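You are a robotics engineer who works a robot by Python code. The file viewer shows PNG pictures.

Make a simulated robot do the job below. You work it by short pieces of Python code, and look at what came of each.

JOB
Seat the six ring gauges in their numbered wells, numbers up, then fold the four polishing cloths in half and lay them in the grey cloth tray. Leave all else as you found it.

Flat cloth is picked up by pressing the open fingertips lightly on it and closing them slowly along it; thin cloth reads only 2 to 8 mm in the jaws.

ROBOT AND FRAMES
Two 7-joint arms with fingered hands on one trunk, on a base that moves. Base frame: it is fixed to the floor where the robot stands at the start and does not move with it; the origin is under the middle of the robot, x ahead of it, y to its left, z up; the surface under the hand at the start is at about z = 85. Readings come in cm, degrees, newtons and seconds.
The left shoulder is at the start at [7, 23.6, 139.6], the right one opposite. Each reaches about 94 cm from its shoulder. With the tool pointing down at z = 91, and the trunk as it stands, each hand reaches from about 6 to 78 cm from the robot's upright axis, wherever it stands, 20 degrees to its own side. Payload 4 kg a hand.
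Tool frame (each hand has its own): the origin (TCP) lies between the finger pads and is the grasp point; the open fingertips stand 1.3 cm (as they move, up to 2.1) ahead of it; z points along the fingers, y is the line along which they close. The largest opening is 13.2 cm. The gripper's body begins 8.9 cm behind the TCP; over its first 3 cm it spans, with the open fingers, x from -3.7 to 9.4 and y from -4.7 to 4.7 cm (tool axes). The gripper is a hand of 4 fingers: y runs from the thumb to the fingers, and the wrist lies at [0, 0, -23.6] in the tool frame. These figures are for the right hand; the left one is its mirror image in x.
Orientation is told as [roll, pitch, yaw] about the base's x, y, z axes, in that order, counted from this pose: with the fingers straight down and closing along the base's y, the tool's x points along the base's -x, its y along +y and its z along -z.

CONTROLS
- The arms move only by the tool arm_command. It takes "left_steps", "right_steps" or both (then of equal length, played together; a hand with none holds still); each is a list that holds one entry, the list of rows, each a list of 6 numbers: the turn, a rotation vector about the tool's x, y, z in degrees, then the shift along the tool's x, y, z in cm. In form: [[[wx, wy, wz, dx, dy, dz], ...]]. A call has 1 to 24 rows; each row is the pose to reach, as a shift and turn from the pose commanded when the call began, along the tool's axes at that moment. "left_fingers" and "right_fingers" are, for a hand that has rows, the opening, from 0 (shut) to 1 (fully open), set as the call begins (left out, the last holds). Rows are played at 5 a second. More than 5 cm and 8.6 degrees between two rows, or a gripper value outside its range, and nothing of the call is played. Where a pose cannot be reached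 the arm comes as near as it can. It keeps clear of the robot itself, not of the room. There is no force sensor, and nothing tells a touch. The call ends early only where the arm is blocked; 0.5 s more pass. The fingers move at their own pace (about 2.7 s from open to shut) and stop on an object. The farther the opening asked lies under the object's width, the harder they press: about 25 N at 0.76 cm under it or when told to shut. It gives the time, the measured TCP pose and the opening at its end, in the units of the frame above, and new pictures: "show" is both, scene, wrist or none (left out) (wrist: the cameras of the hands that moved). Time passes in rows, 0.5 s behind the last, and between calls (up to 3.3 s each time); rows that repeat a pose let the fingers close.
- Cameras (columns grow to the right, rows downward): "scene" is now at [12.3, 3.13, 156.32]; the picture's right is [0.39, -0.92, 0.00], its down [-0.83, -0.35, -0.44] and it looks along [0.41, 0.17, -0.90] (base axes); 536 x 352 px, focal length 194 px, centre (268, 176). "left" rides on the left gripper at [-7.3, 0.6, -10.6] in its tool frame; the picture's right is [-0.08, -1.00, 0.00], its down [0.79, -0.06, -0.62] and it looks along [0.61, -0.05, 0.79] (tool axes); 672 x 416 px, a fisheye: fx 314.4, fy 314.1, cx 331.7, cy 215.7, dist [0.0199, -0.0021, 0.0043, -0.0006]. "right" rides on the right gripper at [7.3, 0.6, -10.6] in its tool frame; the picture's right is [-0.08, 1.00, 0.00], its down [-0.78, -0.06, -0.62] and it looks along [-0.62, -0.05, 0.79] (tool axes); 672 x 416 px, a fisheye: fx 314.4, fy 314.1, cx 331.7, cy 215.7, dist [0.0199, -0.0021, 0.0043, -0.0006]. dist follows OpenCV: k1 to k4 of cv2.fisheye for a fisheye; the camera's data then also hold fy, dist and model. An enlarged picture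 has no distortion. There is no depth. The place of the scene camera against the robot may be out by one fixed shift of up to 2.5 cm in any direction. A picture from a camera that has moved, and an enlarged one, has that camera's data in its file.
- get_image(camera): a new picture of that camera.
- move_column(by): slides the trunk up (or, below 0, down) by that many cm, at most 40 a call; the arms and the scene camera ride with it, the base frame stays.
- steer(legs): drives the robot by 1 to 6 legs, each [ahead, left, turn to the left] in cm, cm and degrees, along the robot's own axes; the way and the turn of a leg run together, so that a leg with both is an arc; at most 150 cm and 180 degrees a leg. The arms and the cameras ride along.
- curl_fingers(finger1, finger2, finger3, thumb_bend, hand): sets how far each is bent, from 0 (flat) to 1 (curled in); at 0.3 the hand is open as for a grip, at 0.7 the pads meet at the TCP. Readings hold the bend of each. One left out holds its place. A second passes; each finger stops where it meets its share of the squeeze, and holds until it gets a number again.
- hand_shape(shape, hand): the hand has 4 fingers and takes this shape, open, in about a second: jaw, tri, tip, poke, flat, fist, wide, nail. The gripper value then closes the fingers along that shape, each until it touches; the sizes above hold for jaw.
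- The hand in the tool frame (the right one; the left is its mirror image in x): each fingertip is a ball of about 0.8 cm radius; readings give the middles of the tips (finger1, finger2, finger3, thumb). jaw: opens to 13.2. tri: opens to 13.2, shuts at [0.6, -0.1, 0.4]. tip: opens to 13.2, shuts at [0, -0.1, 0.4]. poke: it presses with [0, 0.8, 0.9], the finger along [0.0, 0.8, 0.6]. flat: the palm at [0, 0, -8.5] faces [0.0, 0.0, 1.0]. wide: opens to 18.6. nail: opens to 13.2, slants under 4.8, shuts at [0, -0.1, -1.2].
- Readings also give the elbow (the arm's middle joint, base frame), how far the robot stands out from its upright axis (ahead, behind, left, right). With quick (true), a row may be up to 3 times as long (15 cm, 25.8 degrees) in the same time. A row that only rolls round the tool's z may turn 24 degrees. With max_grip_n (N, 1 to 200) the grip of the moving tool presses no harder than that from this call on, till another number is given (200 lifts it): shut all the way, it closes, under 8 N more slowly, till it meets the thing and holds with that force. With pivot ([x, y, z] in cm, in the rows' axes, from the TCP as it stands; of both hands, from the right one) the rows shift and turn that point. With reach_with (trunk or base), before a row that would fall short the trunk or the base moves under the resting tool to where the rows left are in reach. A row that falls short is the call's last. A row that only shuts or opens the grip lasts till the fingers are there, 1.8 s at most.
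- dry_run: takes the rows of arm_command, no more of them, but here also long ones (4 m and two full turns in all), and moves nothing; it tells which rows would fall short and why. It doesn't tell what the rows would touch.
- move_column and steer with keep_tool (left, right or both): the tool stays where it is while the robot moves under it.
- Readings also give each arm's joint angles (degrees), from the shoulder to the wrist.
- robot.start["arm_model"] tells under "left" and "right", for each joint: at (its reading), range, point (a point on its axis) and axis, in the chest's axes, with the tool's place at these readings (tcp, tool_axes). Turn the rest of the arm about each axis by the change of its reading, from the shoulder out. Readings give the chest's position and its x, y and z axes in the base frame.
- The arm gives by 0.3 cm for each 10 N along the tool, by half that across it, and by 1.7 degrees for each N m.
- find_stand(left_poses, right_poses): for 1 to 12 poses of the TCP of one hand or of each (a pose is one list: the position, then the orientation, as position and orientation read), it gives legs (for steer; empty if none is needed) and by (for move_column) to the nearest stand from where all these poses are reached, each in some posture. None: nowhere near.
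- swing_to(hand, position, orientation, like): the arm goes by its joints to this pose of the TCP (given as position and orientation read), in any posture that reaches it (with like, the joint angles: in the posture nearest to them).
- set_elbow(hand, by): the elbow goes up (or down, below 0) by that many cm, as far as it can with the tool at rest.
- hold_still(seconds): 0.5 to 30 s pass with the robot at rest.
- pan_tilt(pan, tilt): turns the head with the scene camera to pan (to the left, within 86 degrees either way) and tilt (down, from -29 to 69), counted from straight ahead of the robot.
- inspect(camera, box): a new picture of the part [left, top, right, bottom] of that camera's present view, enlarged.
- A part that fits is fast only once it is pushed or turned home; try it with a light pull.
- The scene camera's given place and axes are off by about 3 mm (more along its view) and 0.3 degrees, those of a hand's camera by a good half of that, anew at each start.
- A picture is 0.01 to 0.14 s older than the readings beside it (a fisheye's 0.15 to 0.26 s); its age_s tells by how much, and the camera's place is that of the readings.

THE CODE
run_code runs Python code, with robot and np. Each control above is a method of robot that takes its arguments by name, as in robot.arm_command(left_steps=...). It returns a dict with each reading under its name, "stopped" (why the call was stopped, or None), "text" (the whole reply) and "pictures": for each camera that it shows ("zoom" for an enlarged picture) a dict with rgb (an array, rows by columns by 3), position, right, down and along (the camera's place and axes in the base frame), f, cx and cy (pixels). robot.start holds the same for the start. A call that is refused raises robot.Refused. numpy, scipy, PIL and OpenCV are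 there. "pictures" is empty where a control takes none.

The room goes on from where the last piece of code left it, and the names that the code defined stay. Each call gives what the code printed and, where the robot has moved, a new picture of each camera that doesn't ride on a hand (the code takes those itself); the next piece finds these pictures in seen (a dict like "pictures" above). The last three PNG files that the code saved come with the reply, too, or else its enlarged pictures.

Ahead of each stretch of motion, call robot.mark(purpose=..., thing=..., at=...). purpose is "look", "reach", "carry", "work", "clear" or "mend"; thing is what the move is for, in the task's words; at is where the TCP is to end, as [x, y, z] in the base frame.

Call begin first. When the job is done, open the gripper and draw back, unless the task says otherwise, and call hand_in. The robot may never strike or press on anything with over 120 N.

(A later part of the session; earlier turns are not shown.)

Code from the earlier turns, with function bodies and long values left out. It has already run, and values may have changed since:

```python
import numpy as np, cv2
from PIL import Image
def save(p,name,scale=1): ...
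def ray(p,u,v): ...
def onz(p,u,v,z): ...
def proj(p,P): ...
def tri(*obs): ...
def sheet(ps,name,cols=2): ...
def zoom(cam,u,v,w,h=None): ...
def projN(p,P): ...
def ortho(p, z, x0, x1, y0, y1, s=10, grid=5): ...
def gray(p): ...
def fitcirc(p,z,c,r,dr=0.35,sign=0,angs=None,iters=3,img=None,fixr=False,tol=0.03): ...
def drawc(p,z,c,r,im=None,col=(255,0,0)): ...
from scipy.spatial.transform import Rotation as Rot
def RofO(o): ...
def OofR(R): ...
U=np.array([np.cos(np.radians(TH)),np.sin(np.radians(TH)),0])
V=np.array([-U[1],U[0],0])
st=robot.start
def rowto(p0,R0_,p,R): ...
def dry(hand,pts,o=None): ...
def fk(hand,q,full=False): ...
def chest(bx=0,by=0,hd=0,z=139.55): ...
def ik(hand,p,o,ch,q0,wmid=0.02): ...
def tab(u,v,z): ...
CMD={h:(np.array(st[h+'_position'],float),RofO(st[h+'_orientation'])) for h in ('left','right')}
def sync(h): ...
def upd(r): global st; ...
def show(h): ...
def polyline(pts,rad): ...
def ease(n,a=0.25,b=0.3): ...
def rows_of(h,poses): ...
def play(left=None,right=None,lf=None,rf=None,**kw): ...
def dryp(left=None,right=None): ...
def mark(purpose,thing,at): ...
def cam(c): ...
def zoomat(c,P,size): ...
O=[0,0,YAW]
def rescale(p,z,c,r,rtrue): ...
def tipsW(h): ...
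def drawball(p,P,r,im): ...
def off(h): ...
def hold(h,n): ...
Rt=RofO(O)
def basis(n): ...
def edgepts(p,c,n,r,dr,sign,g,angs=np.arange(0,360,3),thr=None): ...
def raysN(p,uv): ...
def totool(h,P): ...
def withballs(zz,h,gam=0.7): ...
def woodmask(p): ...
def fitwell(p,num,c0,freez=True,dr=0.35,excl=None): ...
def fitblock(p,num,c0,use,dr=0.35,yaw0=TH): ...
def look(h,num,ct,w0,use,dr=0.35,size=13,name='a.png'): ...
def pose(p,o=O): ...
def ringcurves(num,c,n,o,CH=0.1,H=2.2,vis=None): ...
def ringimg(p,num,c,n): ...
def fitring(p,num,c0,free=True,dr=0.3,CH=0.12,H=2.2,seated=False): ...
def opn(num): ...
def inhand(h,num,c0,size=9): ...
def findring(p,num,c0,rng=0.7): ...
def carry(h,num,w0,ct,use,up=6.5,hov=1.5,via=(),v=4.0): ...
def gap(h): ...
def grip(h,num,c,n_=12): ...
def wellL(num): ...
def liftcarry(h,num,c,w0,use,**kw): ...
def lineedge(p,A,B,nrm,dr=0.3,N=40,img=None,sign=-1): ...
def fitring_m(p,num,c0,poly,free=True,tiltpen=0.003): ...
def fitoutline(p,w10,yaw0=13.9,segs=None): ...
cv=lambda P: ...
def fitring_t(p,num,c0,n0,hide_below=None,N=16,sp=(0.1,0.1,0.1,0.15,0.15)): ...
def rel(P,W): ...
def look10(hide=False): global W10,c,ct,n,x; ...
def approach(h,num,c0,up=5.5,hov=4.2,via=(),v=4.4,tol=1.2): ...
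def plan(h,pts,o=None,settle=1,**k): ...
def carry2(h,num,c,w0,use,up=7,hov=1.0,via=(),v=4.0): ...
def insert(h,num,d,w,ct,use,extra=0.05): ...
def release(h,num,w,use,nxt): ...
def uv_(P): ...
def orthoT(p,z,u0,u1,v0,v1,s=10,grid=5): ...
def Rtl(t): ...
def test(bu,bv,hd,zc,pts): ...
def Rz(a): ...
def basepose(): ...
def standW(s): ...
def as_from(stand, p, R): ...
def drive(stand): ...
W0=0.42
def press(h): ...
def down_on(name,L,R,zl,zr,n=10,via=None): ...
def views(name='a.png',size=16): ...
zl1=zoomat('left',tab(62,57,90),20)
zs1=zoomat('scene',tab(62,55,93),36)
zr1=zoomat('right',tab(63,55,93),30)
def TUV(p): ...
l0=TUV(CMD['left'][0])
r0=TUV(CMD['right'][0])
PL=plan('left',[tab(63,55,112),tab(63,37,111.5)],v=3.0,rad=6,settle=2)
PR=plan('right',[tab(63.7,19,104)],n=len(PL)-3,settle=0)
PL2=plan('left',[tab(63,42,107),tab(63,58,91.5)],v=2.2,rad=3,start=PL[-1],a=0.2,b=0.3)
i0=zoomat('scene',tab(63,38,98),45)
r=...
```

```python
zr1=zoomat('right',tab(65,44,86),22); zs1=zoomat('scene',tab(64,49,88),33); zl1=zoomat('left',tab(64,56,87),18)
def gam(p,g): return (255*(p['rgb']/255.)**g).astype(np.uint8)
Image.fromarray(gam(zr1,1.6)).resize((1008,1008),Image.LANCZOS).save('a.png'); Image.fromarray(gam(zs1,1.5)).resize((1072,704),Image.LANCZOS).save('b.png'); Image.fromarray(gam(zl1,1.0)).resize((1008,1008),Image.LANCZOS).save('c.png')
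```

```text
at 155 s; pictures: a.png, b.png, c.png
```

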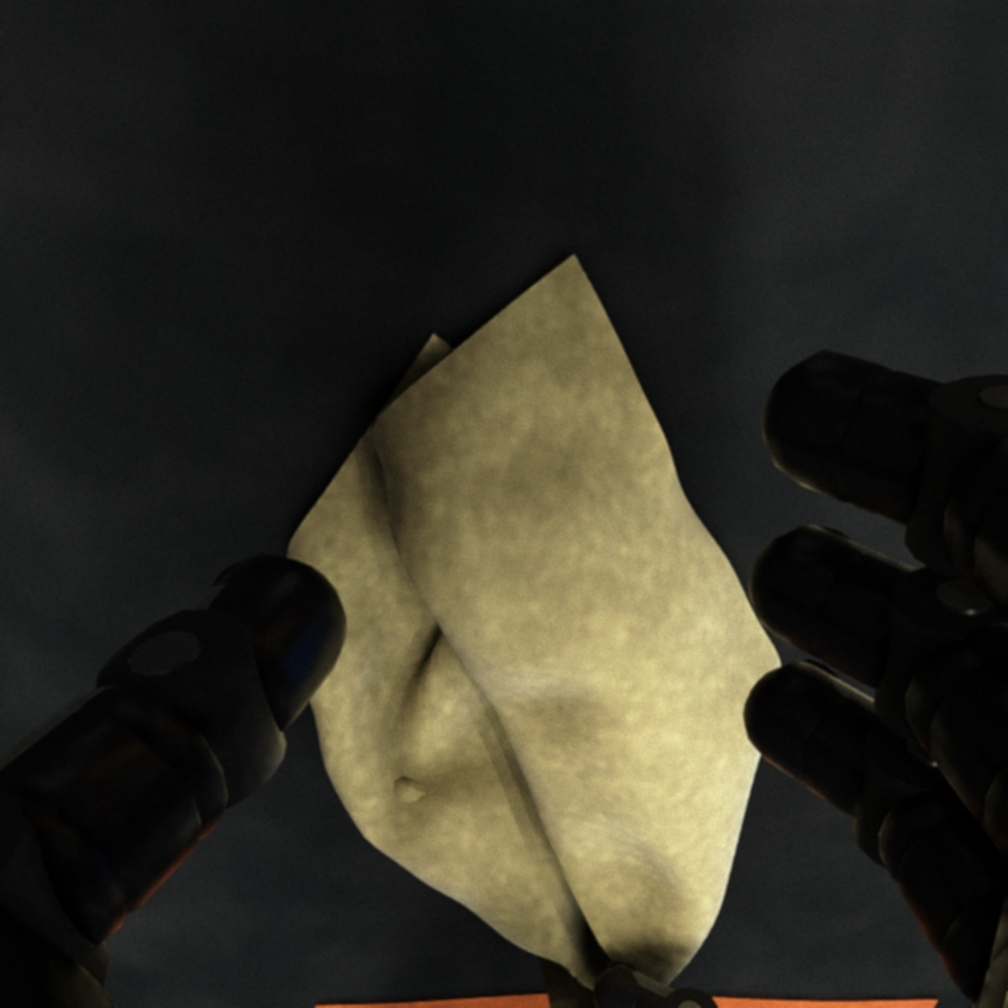

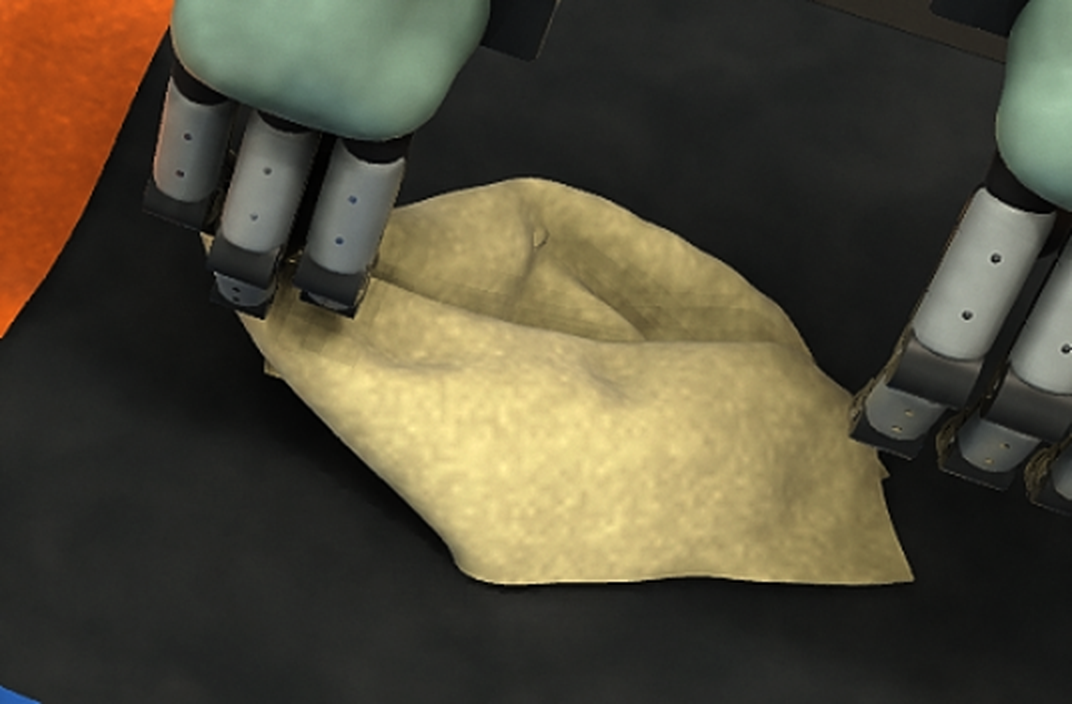

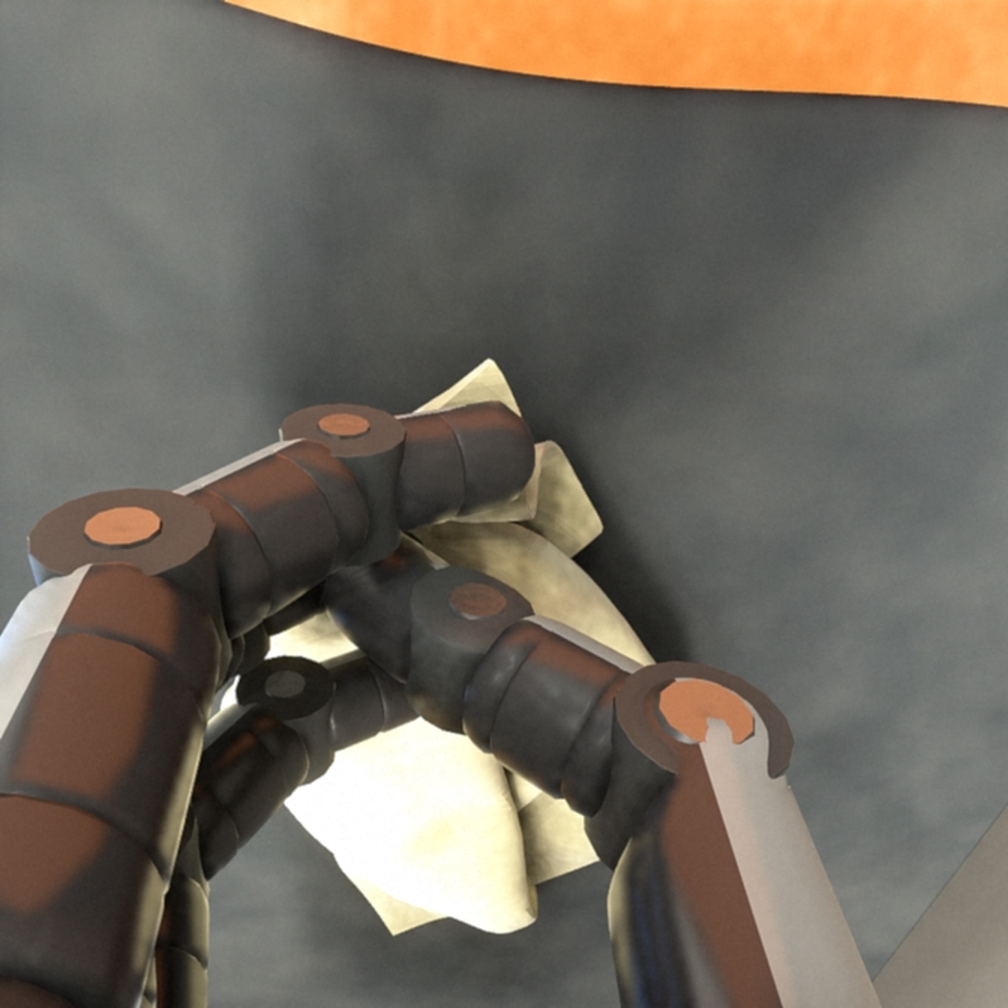

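```python
for nm,obs in [('NR r+l',[(zr1,574/1.5,255/1.5),(zl1,394/1.5,934/1.5)]),('NR r+s',[(zr1,574/1.5,255/1.5),(zs1,914/2,580/2)]),('FR r+s',[(zr1,434/1.5,334/1.5),(zs1,888/2,475/2)]),('ridge end',[(zr1,385/1.5,408/1.5),(zl1,530/1.5,925/1.5)]),('poke',[(zr1,405/1.5,790/1.5),(zs1,540/2,237/2)]),('near bend',[(zr1,780/1.5,660/1.5),(zs1,480/2,580/2)])]:
    X,e=tri(*obs); print(nm,uv_(X),e)
sheet([orthoT(zr1,85.5,55,76,33,54,30,1),orthoT(zr1,87,55,76,33,54,30,1)],'a.png')
```

```text
NR r+l [62.8 37.  85.2] [0.32 0.32]
NR r+s [63.  36.7 85.4] [0.34 0.34]
FR r+s [66.3 38.2 85.3] [0.32 0.32]
ridge end [67.5 39.7 86.3] [0.21 0.21]
poke [68.8 50.4 87.6] [0.32 0.32]
near bend [57.7 48.4 85.3] [0.15 0.15]
at 155 s; pictures: a.png
```

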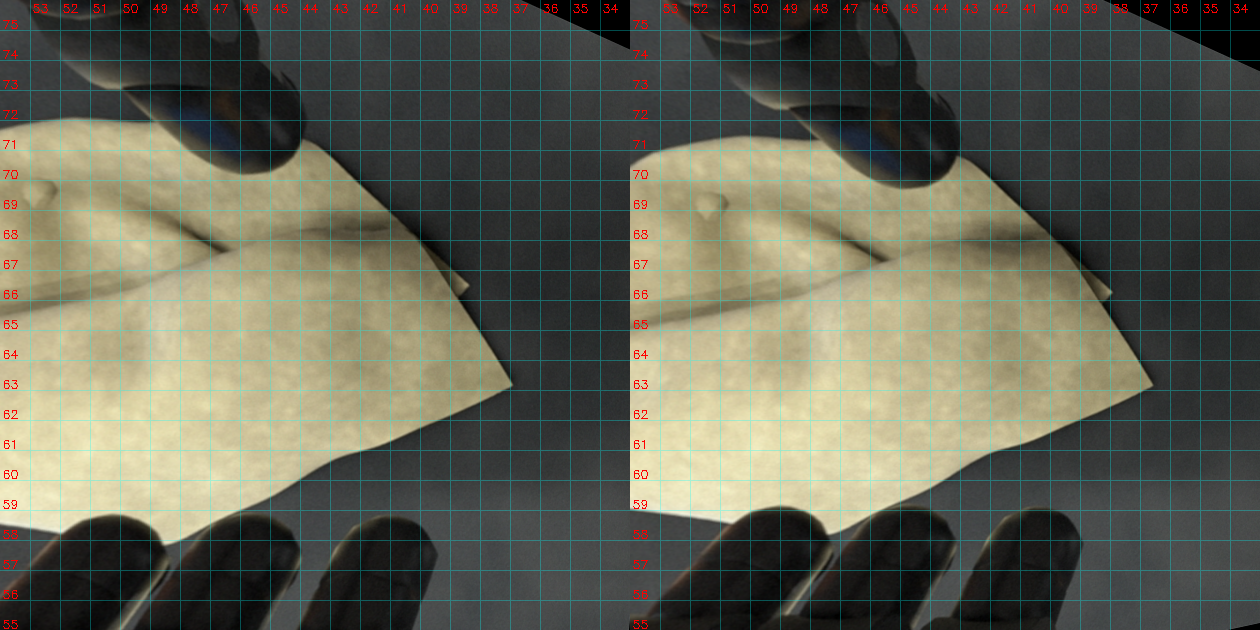

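```python
Rroll=Rot.from_rotvec(np.radians(-5)*U).as_matrix()@Rt
f3=np.array([-2.3,3.55,0.5]); o3=Rroll@f3; o3[2]=0
a=tab(63.4,38.9,86.68)-o3; b=tab(51.6,40.0,86.68)-o3
mark('mend','yellow polishing cloth',b)
r=play(right=plan('right',[a+[0,0,3],a],OofR(Rroll),n=7,rad=2,b=0.6,rot=(0,0.7))); show('right'); print('press',press('right'))
i0=zoomat('right',tab(63.4,39,85.5),14)
if 0.06<press('right')<0.4:
    r=play(right=plan('right',[(a+b)/2-V*0.5,b],v=1.6,rad=5)); show('right'); print('press',press('right'))
sheet([i0,zoomat('right',tab(59,42,85.5),24)],'a.png'); save(zoomat('scene',tab(62,48,87),38),'b.png',2)
```

```text
right pos [56.47, 51.42, 86.88] ori [-0.2, 5.0, 103.7] w 5.51 q [80.3, 0.8, -125.5, 46.1, -60.3, 12.8, -37.3]
   tips [[2.24, 3.62, 0.39], [0.01, 3.51, 0.56], [-2.36, 3.49, 0.49], [0.02, -3.85, 0.36]] bend [0.53, 0.53, 0.54, 0.53] | cmd [56.54 51.27 86.68] [  0.    5.  103.5]
press 0.19999999999998863
right pos [44.8, 49.76, 86.83] ori [-0.3, 4.8, 103.6] w 5.56 q [81.9, 13.3, -119.4, 82.0, -62.5, -5.9, -19.3]
   tips [[2.24, 3.62, 0.39], [0.01, 3.51, 0.56], [-2.37, 3.74, 0.68], [0.03, -3.69, 0.39]] bend [0.53, 0.53, 0.52, 0.53] | cmd [44.81 49.58 86.68] [  0.    5.  103.5]
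press 0.14999999999999147
at 160 s; pictures: scene, a.png, b.png
```

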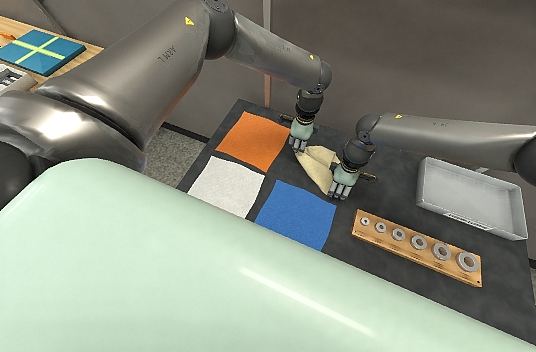

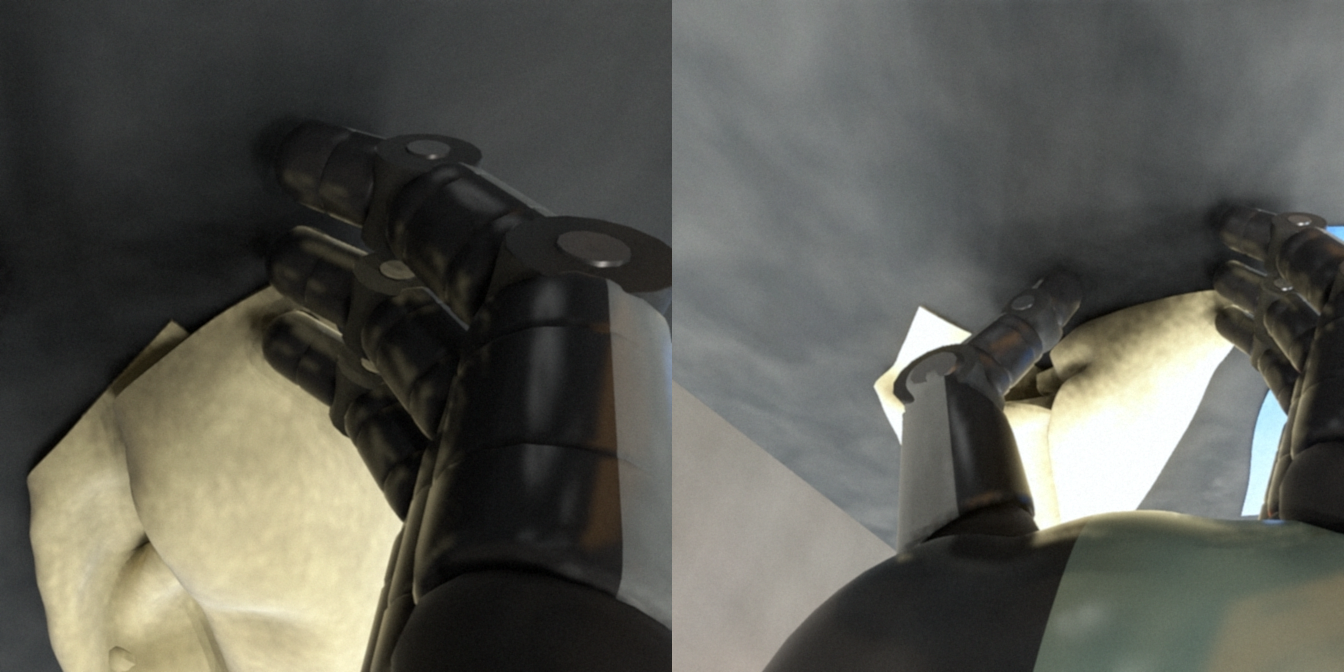

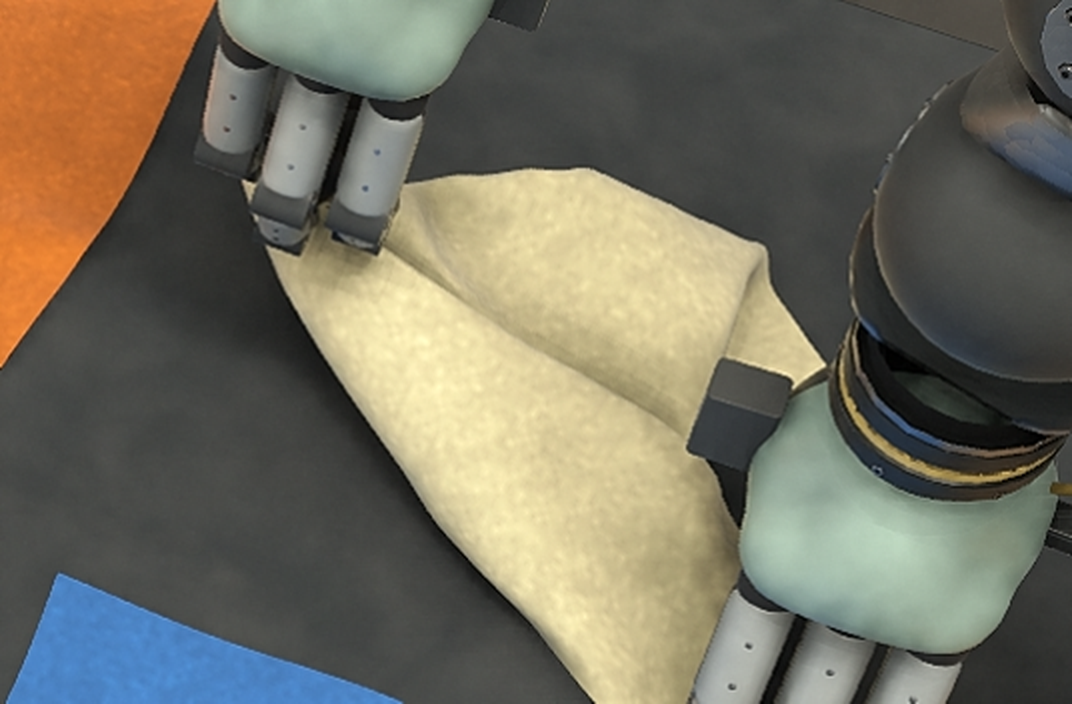

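```python
p0=CMD['right'][0]
r=play(right=plan('right',[p0+[0,0,6],tab(64,35.5,94)],O,rad=4,v=3.5)); show('right')
zr1=zoomat('right',tab(63,44,86),28); zs1=zoomat('scene',tab(62,48,87),38); zl1=zoomat('left',tab(63,48,87),30)
Image.fromarray(gam(zr1,1.4)).resize((1008,1008),Image.LANCZOS).save('a.png'); Image.fromarray(gam(zs1,1.3)).resize((1072,704),Image.LANCZOS).save('b.png')
Image.fromarray(orthoT(zr1,85.5,48,78,33,60,30,1)).save('c.png')
```

```text
right pos [53.86, 49.55, 94.04] ori [-0.1, 0.0, 103.5] w 5.56 q [88.9, 15.9, -117.1, 72.0, -63.2, 6.8, -31.3]
   tips [[2.24, 3.62, 0.39], [0.01, 3.51, 0.56], [-2.37, 3.74, 0.68], [0.03, -3.69, 0.39]] bend [0.53, 0.53, 0.53, 0.53] | cmd [53.94 49.46 94.  ] [  0.    0.  103.5]
at 161 s; pictures: scene, a.png, b.png, c.png
```

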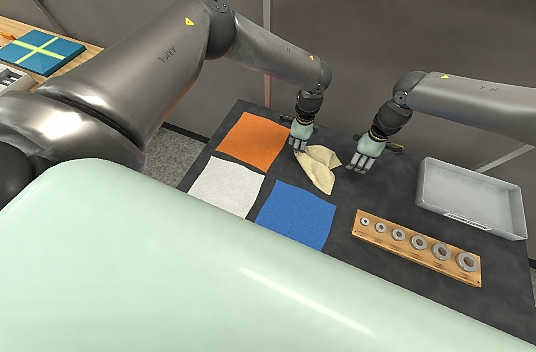

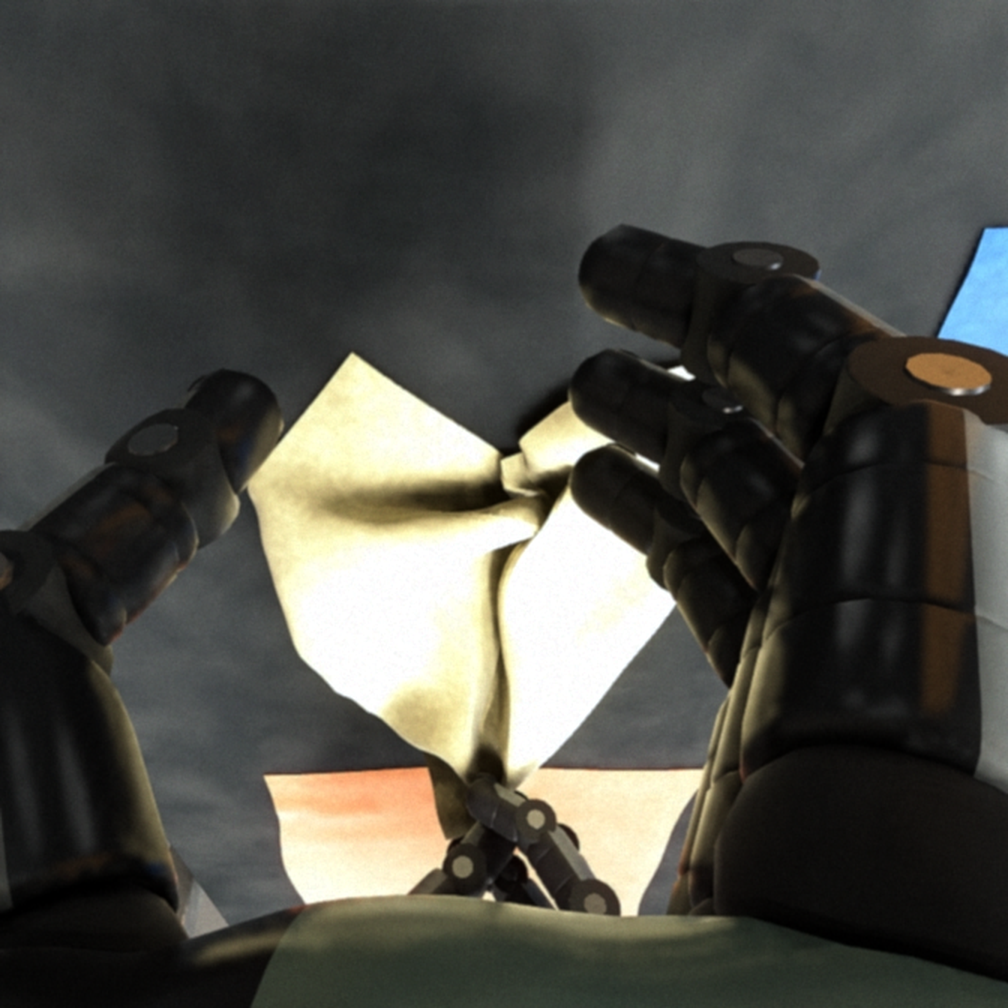

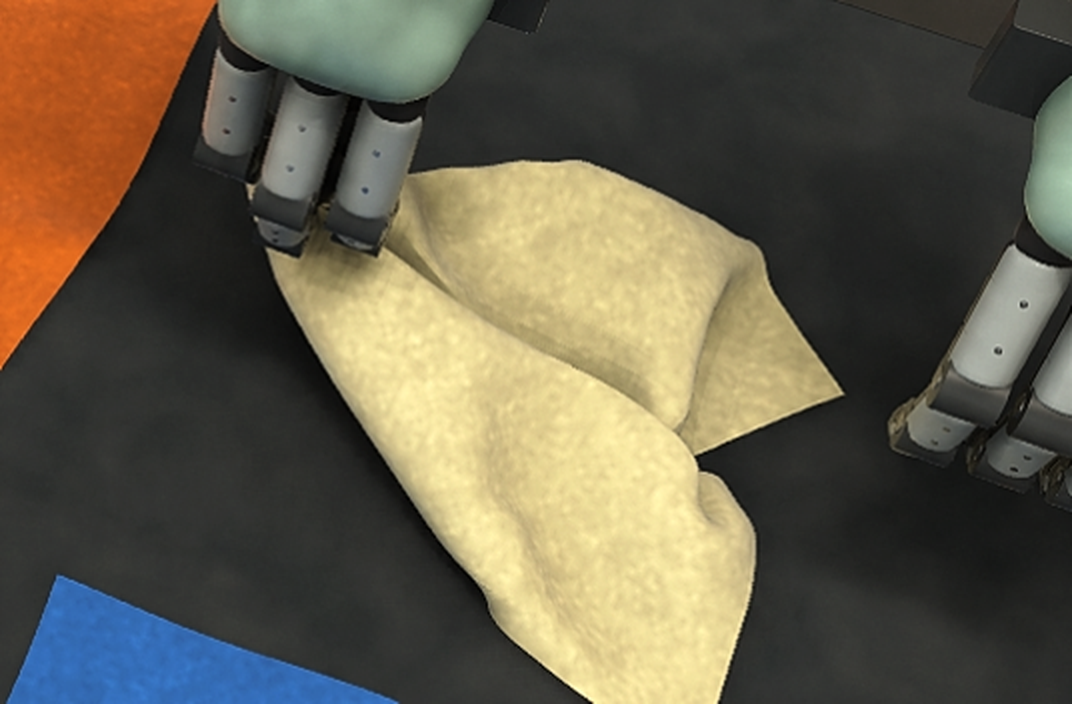

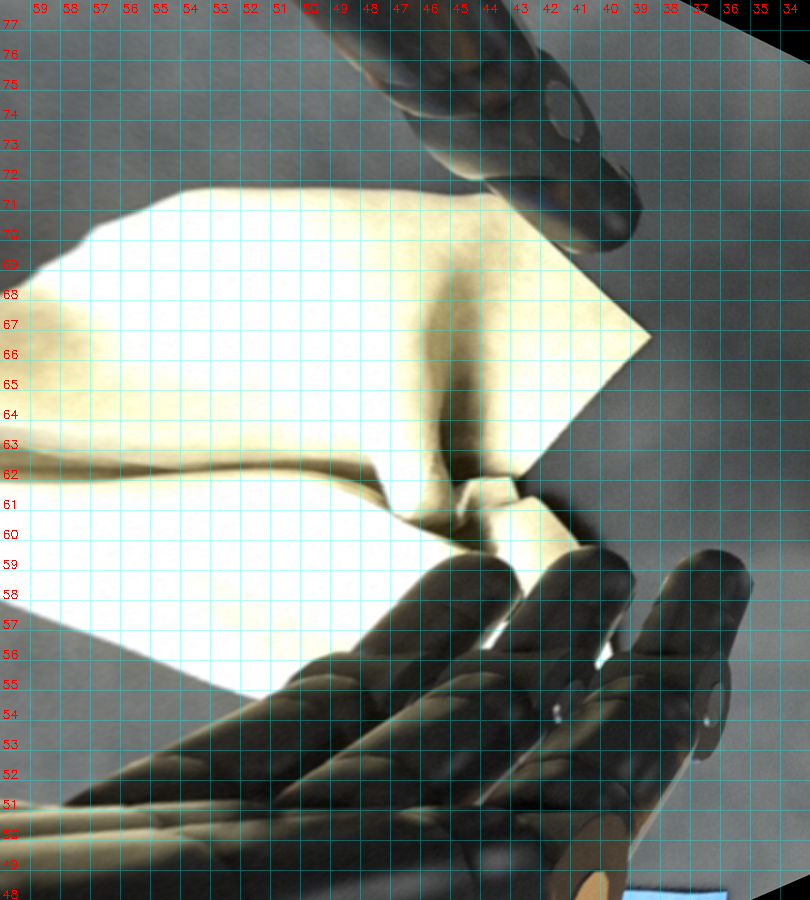

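```python
a1=zoomat('right',tab(61,43.5,86),8); a2=zoomat('scene',tab(58,43,86),24); a3=zoomat('left',tab(60,44,86),14)
sheet([gam(a1,1.5),gam(a3,1.5)],'a.png'); Image.fromarray(gam(a2,1.4)).resize((1072,704),Image.LANCZOS).save('b.png')
Image.fromarray(orthoT(zoomat('scene',tab(60,46,86),50),85.3,46,78,33,66,28,1)).save('c.png')
```

```text
at 161 s; pictures: a.png, b.png, c.png
```

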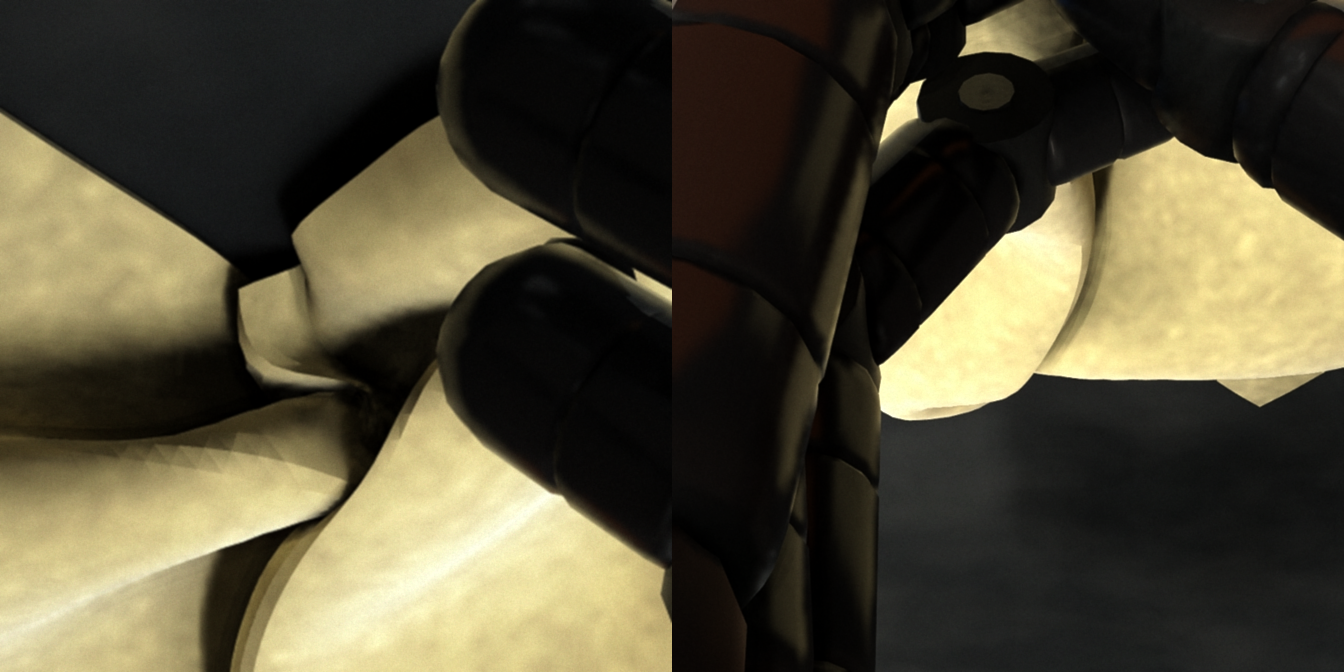

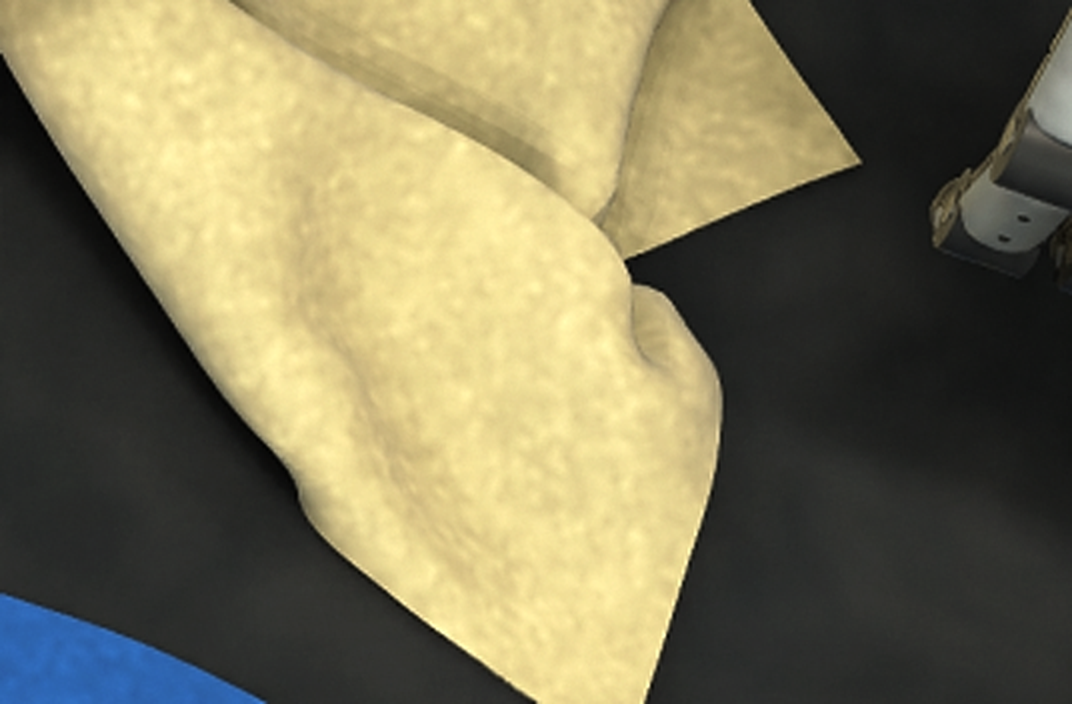

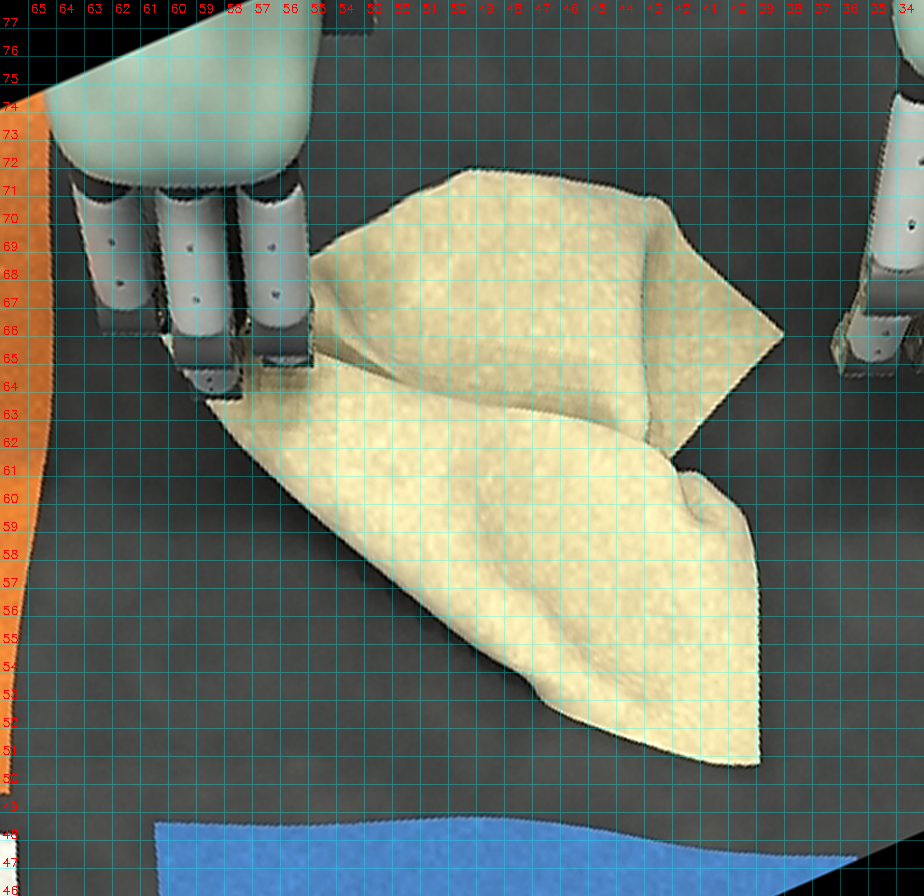

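```python
Os=OofR(Rtl(-0.7))
a=tab(61.2,43.2,86.3)
mark('mend','yellow polishing cloth',a)
r=play(right=plan('right',[a+[0,0,4],a],Os,n=7,rad=3,b=0.6,rot=(0,0.7)),rf=0.32); show('right'); print('press',press('right'))
i0=zoomat('right',a,16)
r=play(right=plan('right',[a+U*3.6],n=10,a=0.05,b=0.05),rf=1.0,max_grip_n=200); show('right'); print('press',press('right'))
sheet([gam(i0,1.2),gam(zoomat('right',a+U*3,24),1.2)],'a.png'); Image.fromarray(gam(zoomat('scene',tab(63,48,87),42),1.3)).resize((1072,704),Image.LANCZOS).save('b.png')
```

```text
right pos [49.38, 56.49, 86.59] ori [0.3, 0.2, 103.5] w 4.29 q [79.5, 3.8, -118.0, 60.9, -60.0, 4.1, -28.5]
   tips [[2.3, 2.89, 0.53], [0.0, 2.88, 0.46], [-2.29, 2.9, 0.54], [0.0, -3.11, 0.27]] bend [0.57, 0.57, 0.57, 0.57] | cmd [49.42 56.29 86.3 ] [  0.7   0.  103.5]
press 0.29000000000000625
right pos [52.83, 57.39, 86.48] ori [0.1, 0.0, 103.7] w 13.18 q [78.4, -1.3, -120.2, 47.6, -59.6, 10.3, -34.6]
   tips [[2.3, 7.54, 0.47], [0.05, 7.43, 0.45], [-2.29, 7.39, 0.58], [-0.02, -7.63, 0.38]] bend [0.29, 0.3, 0.3, 0.29] | cmd [52.92 57.13 86.3 ] [  0.7   0.  103.5]
press 0.18000000000000682
at 166 s; pictures: scene, a.png, b.png
```

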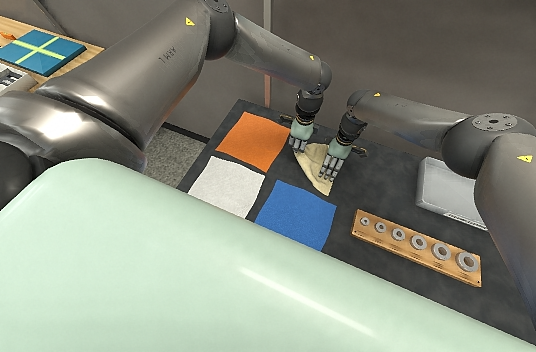

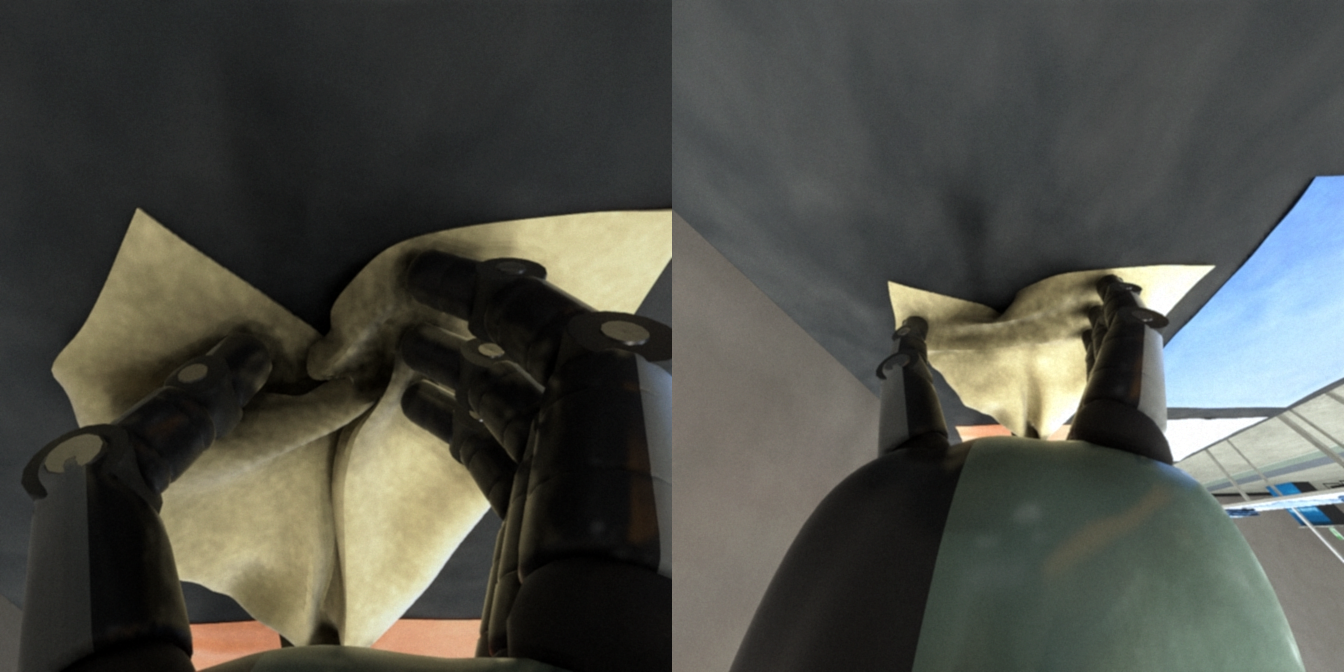

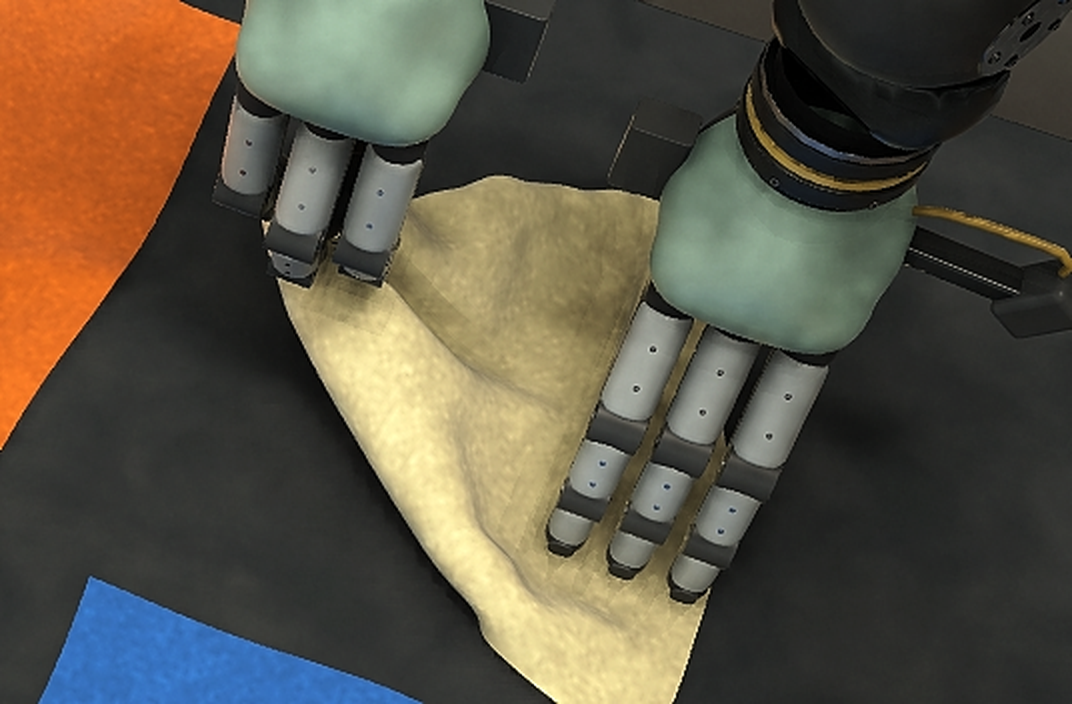

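```python
pr_=cam('right'); zz=zoom('right',335,150,480,300)
a1=zoomat('right',tab(67,42.5,85.5),10)
sheet([gam(a1,1.0),pr_],'a.png')
Image.fromarray(orthoT(pr_,85.4,47,79,35,57,30,1)).save('b.png')
```

```text
at 166 s; pictures: a.png, b.png
```

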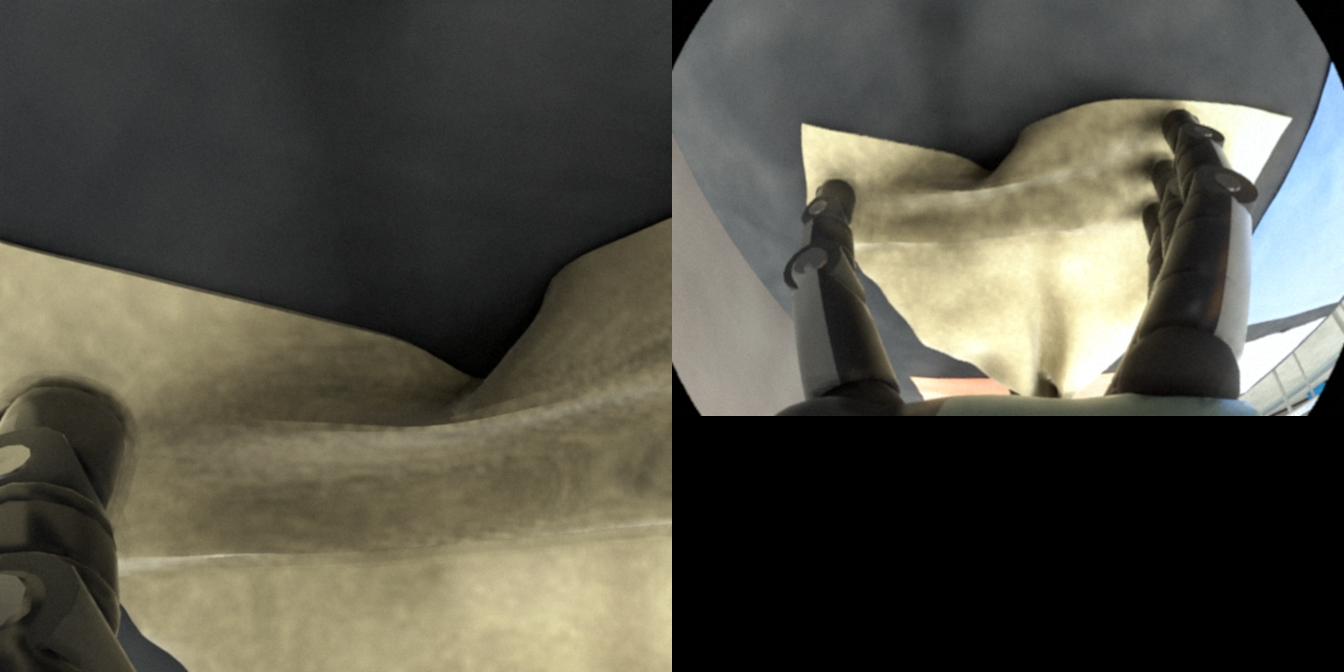

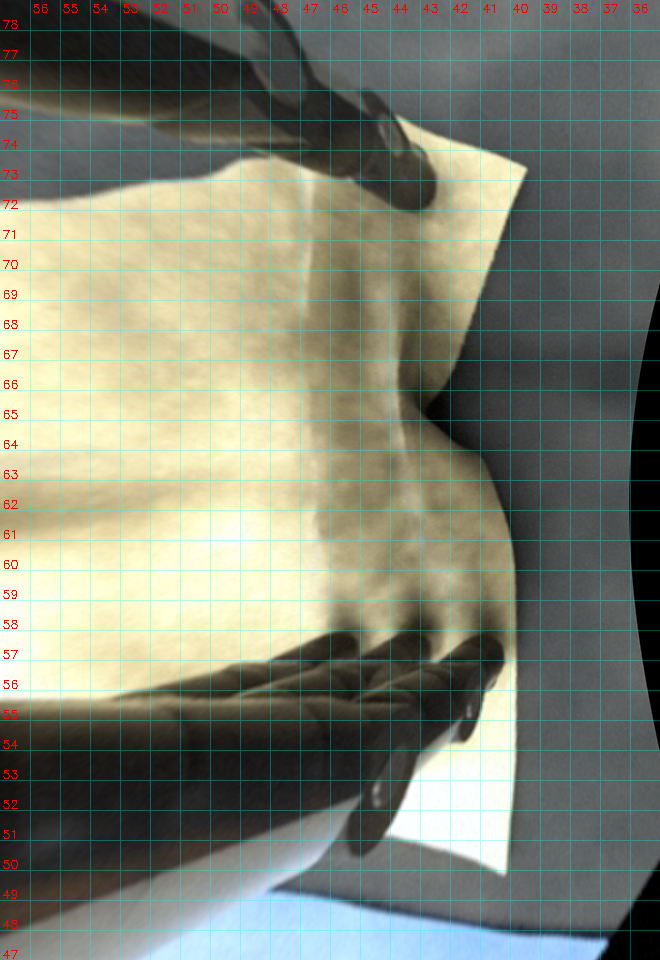

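```python
W0=0.47
a=tab(62.2,44.0,86.38); p0=CMD['right'][0]
PR=plan('right',[p0+[0,0,2.5],a+[0,0,2.5],a],Os,n=9,rad=1.5,a=0.15,b=0.6); PL=plan('left',[tab(62.6,59.2,91)],n=9)
r=play(left=PL,right=PR,rf=W0); show('right'); print('press',press('right'))
i0=zoomat('right',a,16)
r=play(right=hold('right',7),rf=0.04); show('right'); print('press',press('right'),'gap',gap('right'))
sheet([gam(i0,0.8),gam(zoomat('right',a,11),0.7)],'a.png'); Image.fromarray(orthoT(cam('right'),85.4,47,79,35,57,22,1)).save('b.png')
```

```text
right pos [49.99, 57.44, 86.51] ori [0.9, 0.0, 103.6] w 4.19 q [78.8, 1.4, -117.9, 56.0, -60.6, 6.2, -30.7]
   tips [[2.3, 2.9, 0.53], [0.0, 2.68, 0.37], [-2.34, 2.87, 0.45], [0.04, -2.62, 0.15]] bend [0.57, 0.59, 0.57, 0.57] | cmd [50.21 57.3  86.38] [  0.7   0.  103.5]
press 0.13000000000000966
right pos [50.12, 57.46, 86.67] ori [0.7, 0.0, 103.6] w 0.3 q [78.9, 1.5, -117.8, 56.1, -60.6, 6.1, -30.6]
   tips [[2.33, 0.41, 0.36], [0.0, 1.13, 0.63], [-2.31, 0.28, 0.3], [-0.01, -0.57, -0.02]] bend [0.72, 0.68, 0.72, 0.72] | cmd [50.21 57.3  86.38] [  0.7   0.  103.5]
press 0.29000000000000625 gap 1.6999999999999997
at 171 s; pictures: scene, a.png, b.png
```

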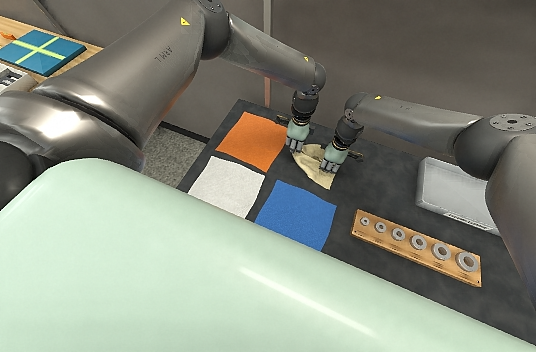

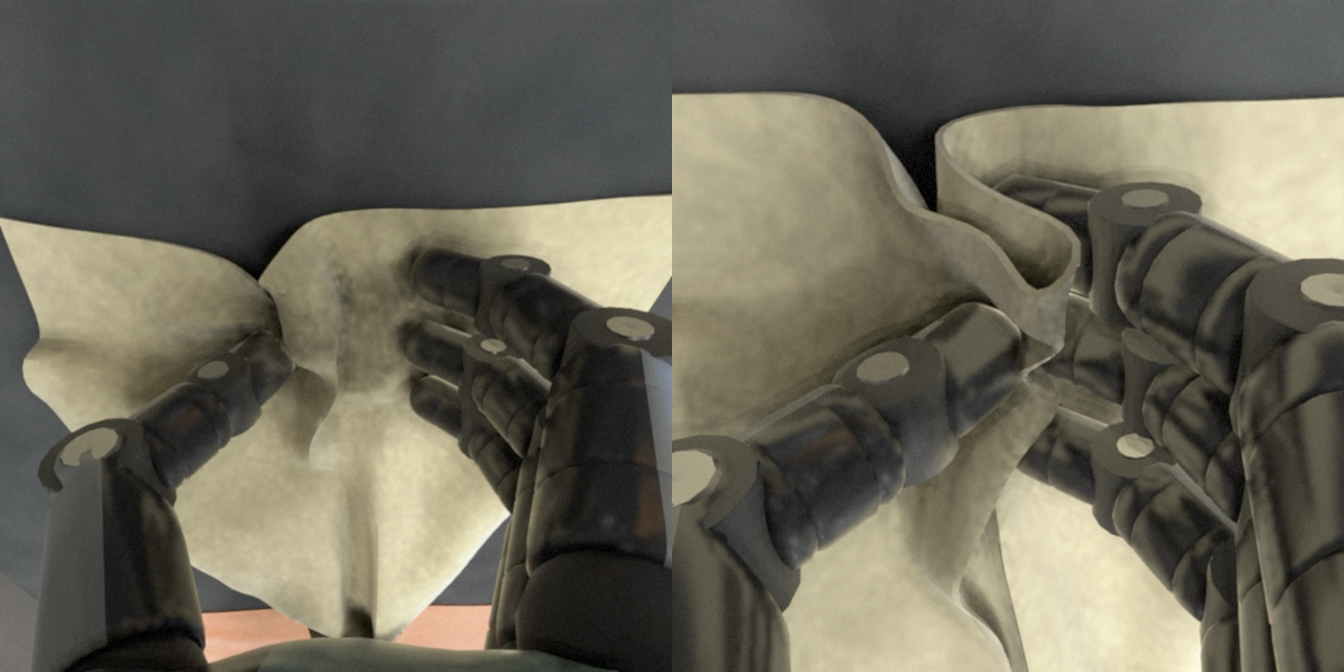

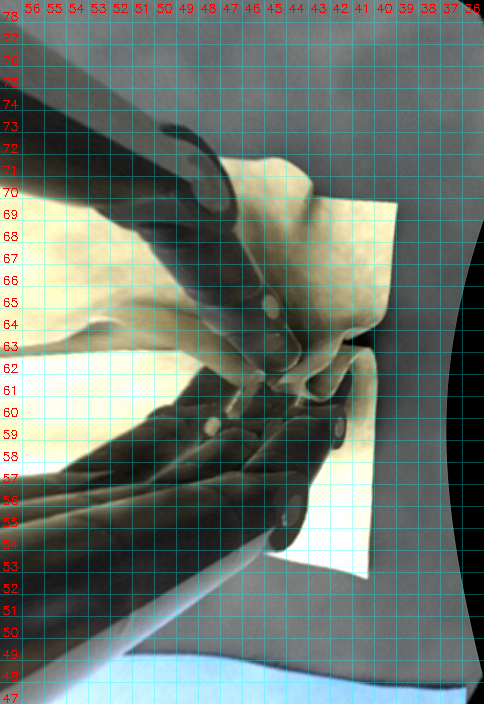

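```python
r=play(right=hold('right',3),rf=0,max_grip_n=12); show('right')
mark('work','yellow polishing cloth',tab(62.6,59.2,102))
PR=plan('right',[tab(62.4,43.3,92),tab(62.6,43.2,102)],O,n=13,rad=3,a=0.35,b=0.25,settle=2)
PL=[(np.r_[CMD['left'][0][:2],max(91,p[2]-0.1)],CMD['left'][1]) for p,R in PR]
r=play(left=PL,right=PR); show('left'); show('right')
sheet([gam(zoomat(h,np.array(st[h+'_position'])-[0,0,4],20),0.9) for h in ('left','right')],'a.png')
Image.fromarray(gam(zoomat('scene',tab(62.6,51,95),40),1.2)).resize((1072,704),Image.LANCZOS).save('b.png')
```

```text
right pos [50.1, 57.45, 86.64] ori [0.7, 0.0, 103.6] w 0.0 q [78.9, 1.5, -117.8, 56.1, -60.7, 6.1, -30.6]
   tips [[2.33, 0.08, 0.29], [-0.01, 1.03, 0.61], [-2.33, 0.02, 0.33], [-0.04, -0.71, 0.18]] bend [0.73, 0.69, 0.73, 0.7] | cmd [50.21 57.3  86.38] [  0.7   0.  103.5]
left pos [46.93, 72.27, 101.97] ori [0.0, 0.0, 103.5] w 0.0 q [102.2, 17.0, -122.2, 83.4, -62.7, 14.5, -24.0]
   tips [[-2.22, -0.37, 0.02], [0.04, 1.85, 0.65], [2.28, 0.58, 0.19], [-0.01, 0.95, -0.31]] bend [0.76, 0.63, 0.72, 0.7] | cmd [ 47.05  72.18 101.9 ] [  0.    0.  103.5]
right pos [50.69, 56.8, 102.04] ori [0.2, 0.1, 103.5] w 0.0 q [95.3, 9.3, -110.8, 74.8, -72.1, 10.1, -23.3]
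   tips [[2.34, -0.08, 0.16], [-0.01, 1.03, 0.61], [-2.27, -0.1, 0.25], [-0.04, -0.71, 0.18]] bend [0.74, 0.69, 0.74, 0.7] | cmd [ 50.79  56.62 102.  ] [  0.    0.  103.5]
at 177 s; pictures: scene, a.png, b.png
```

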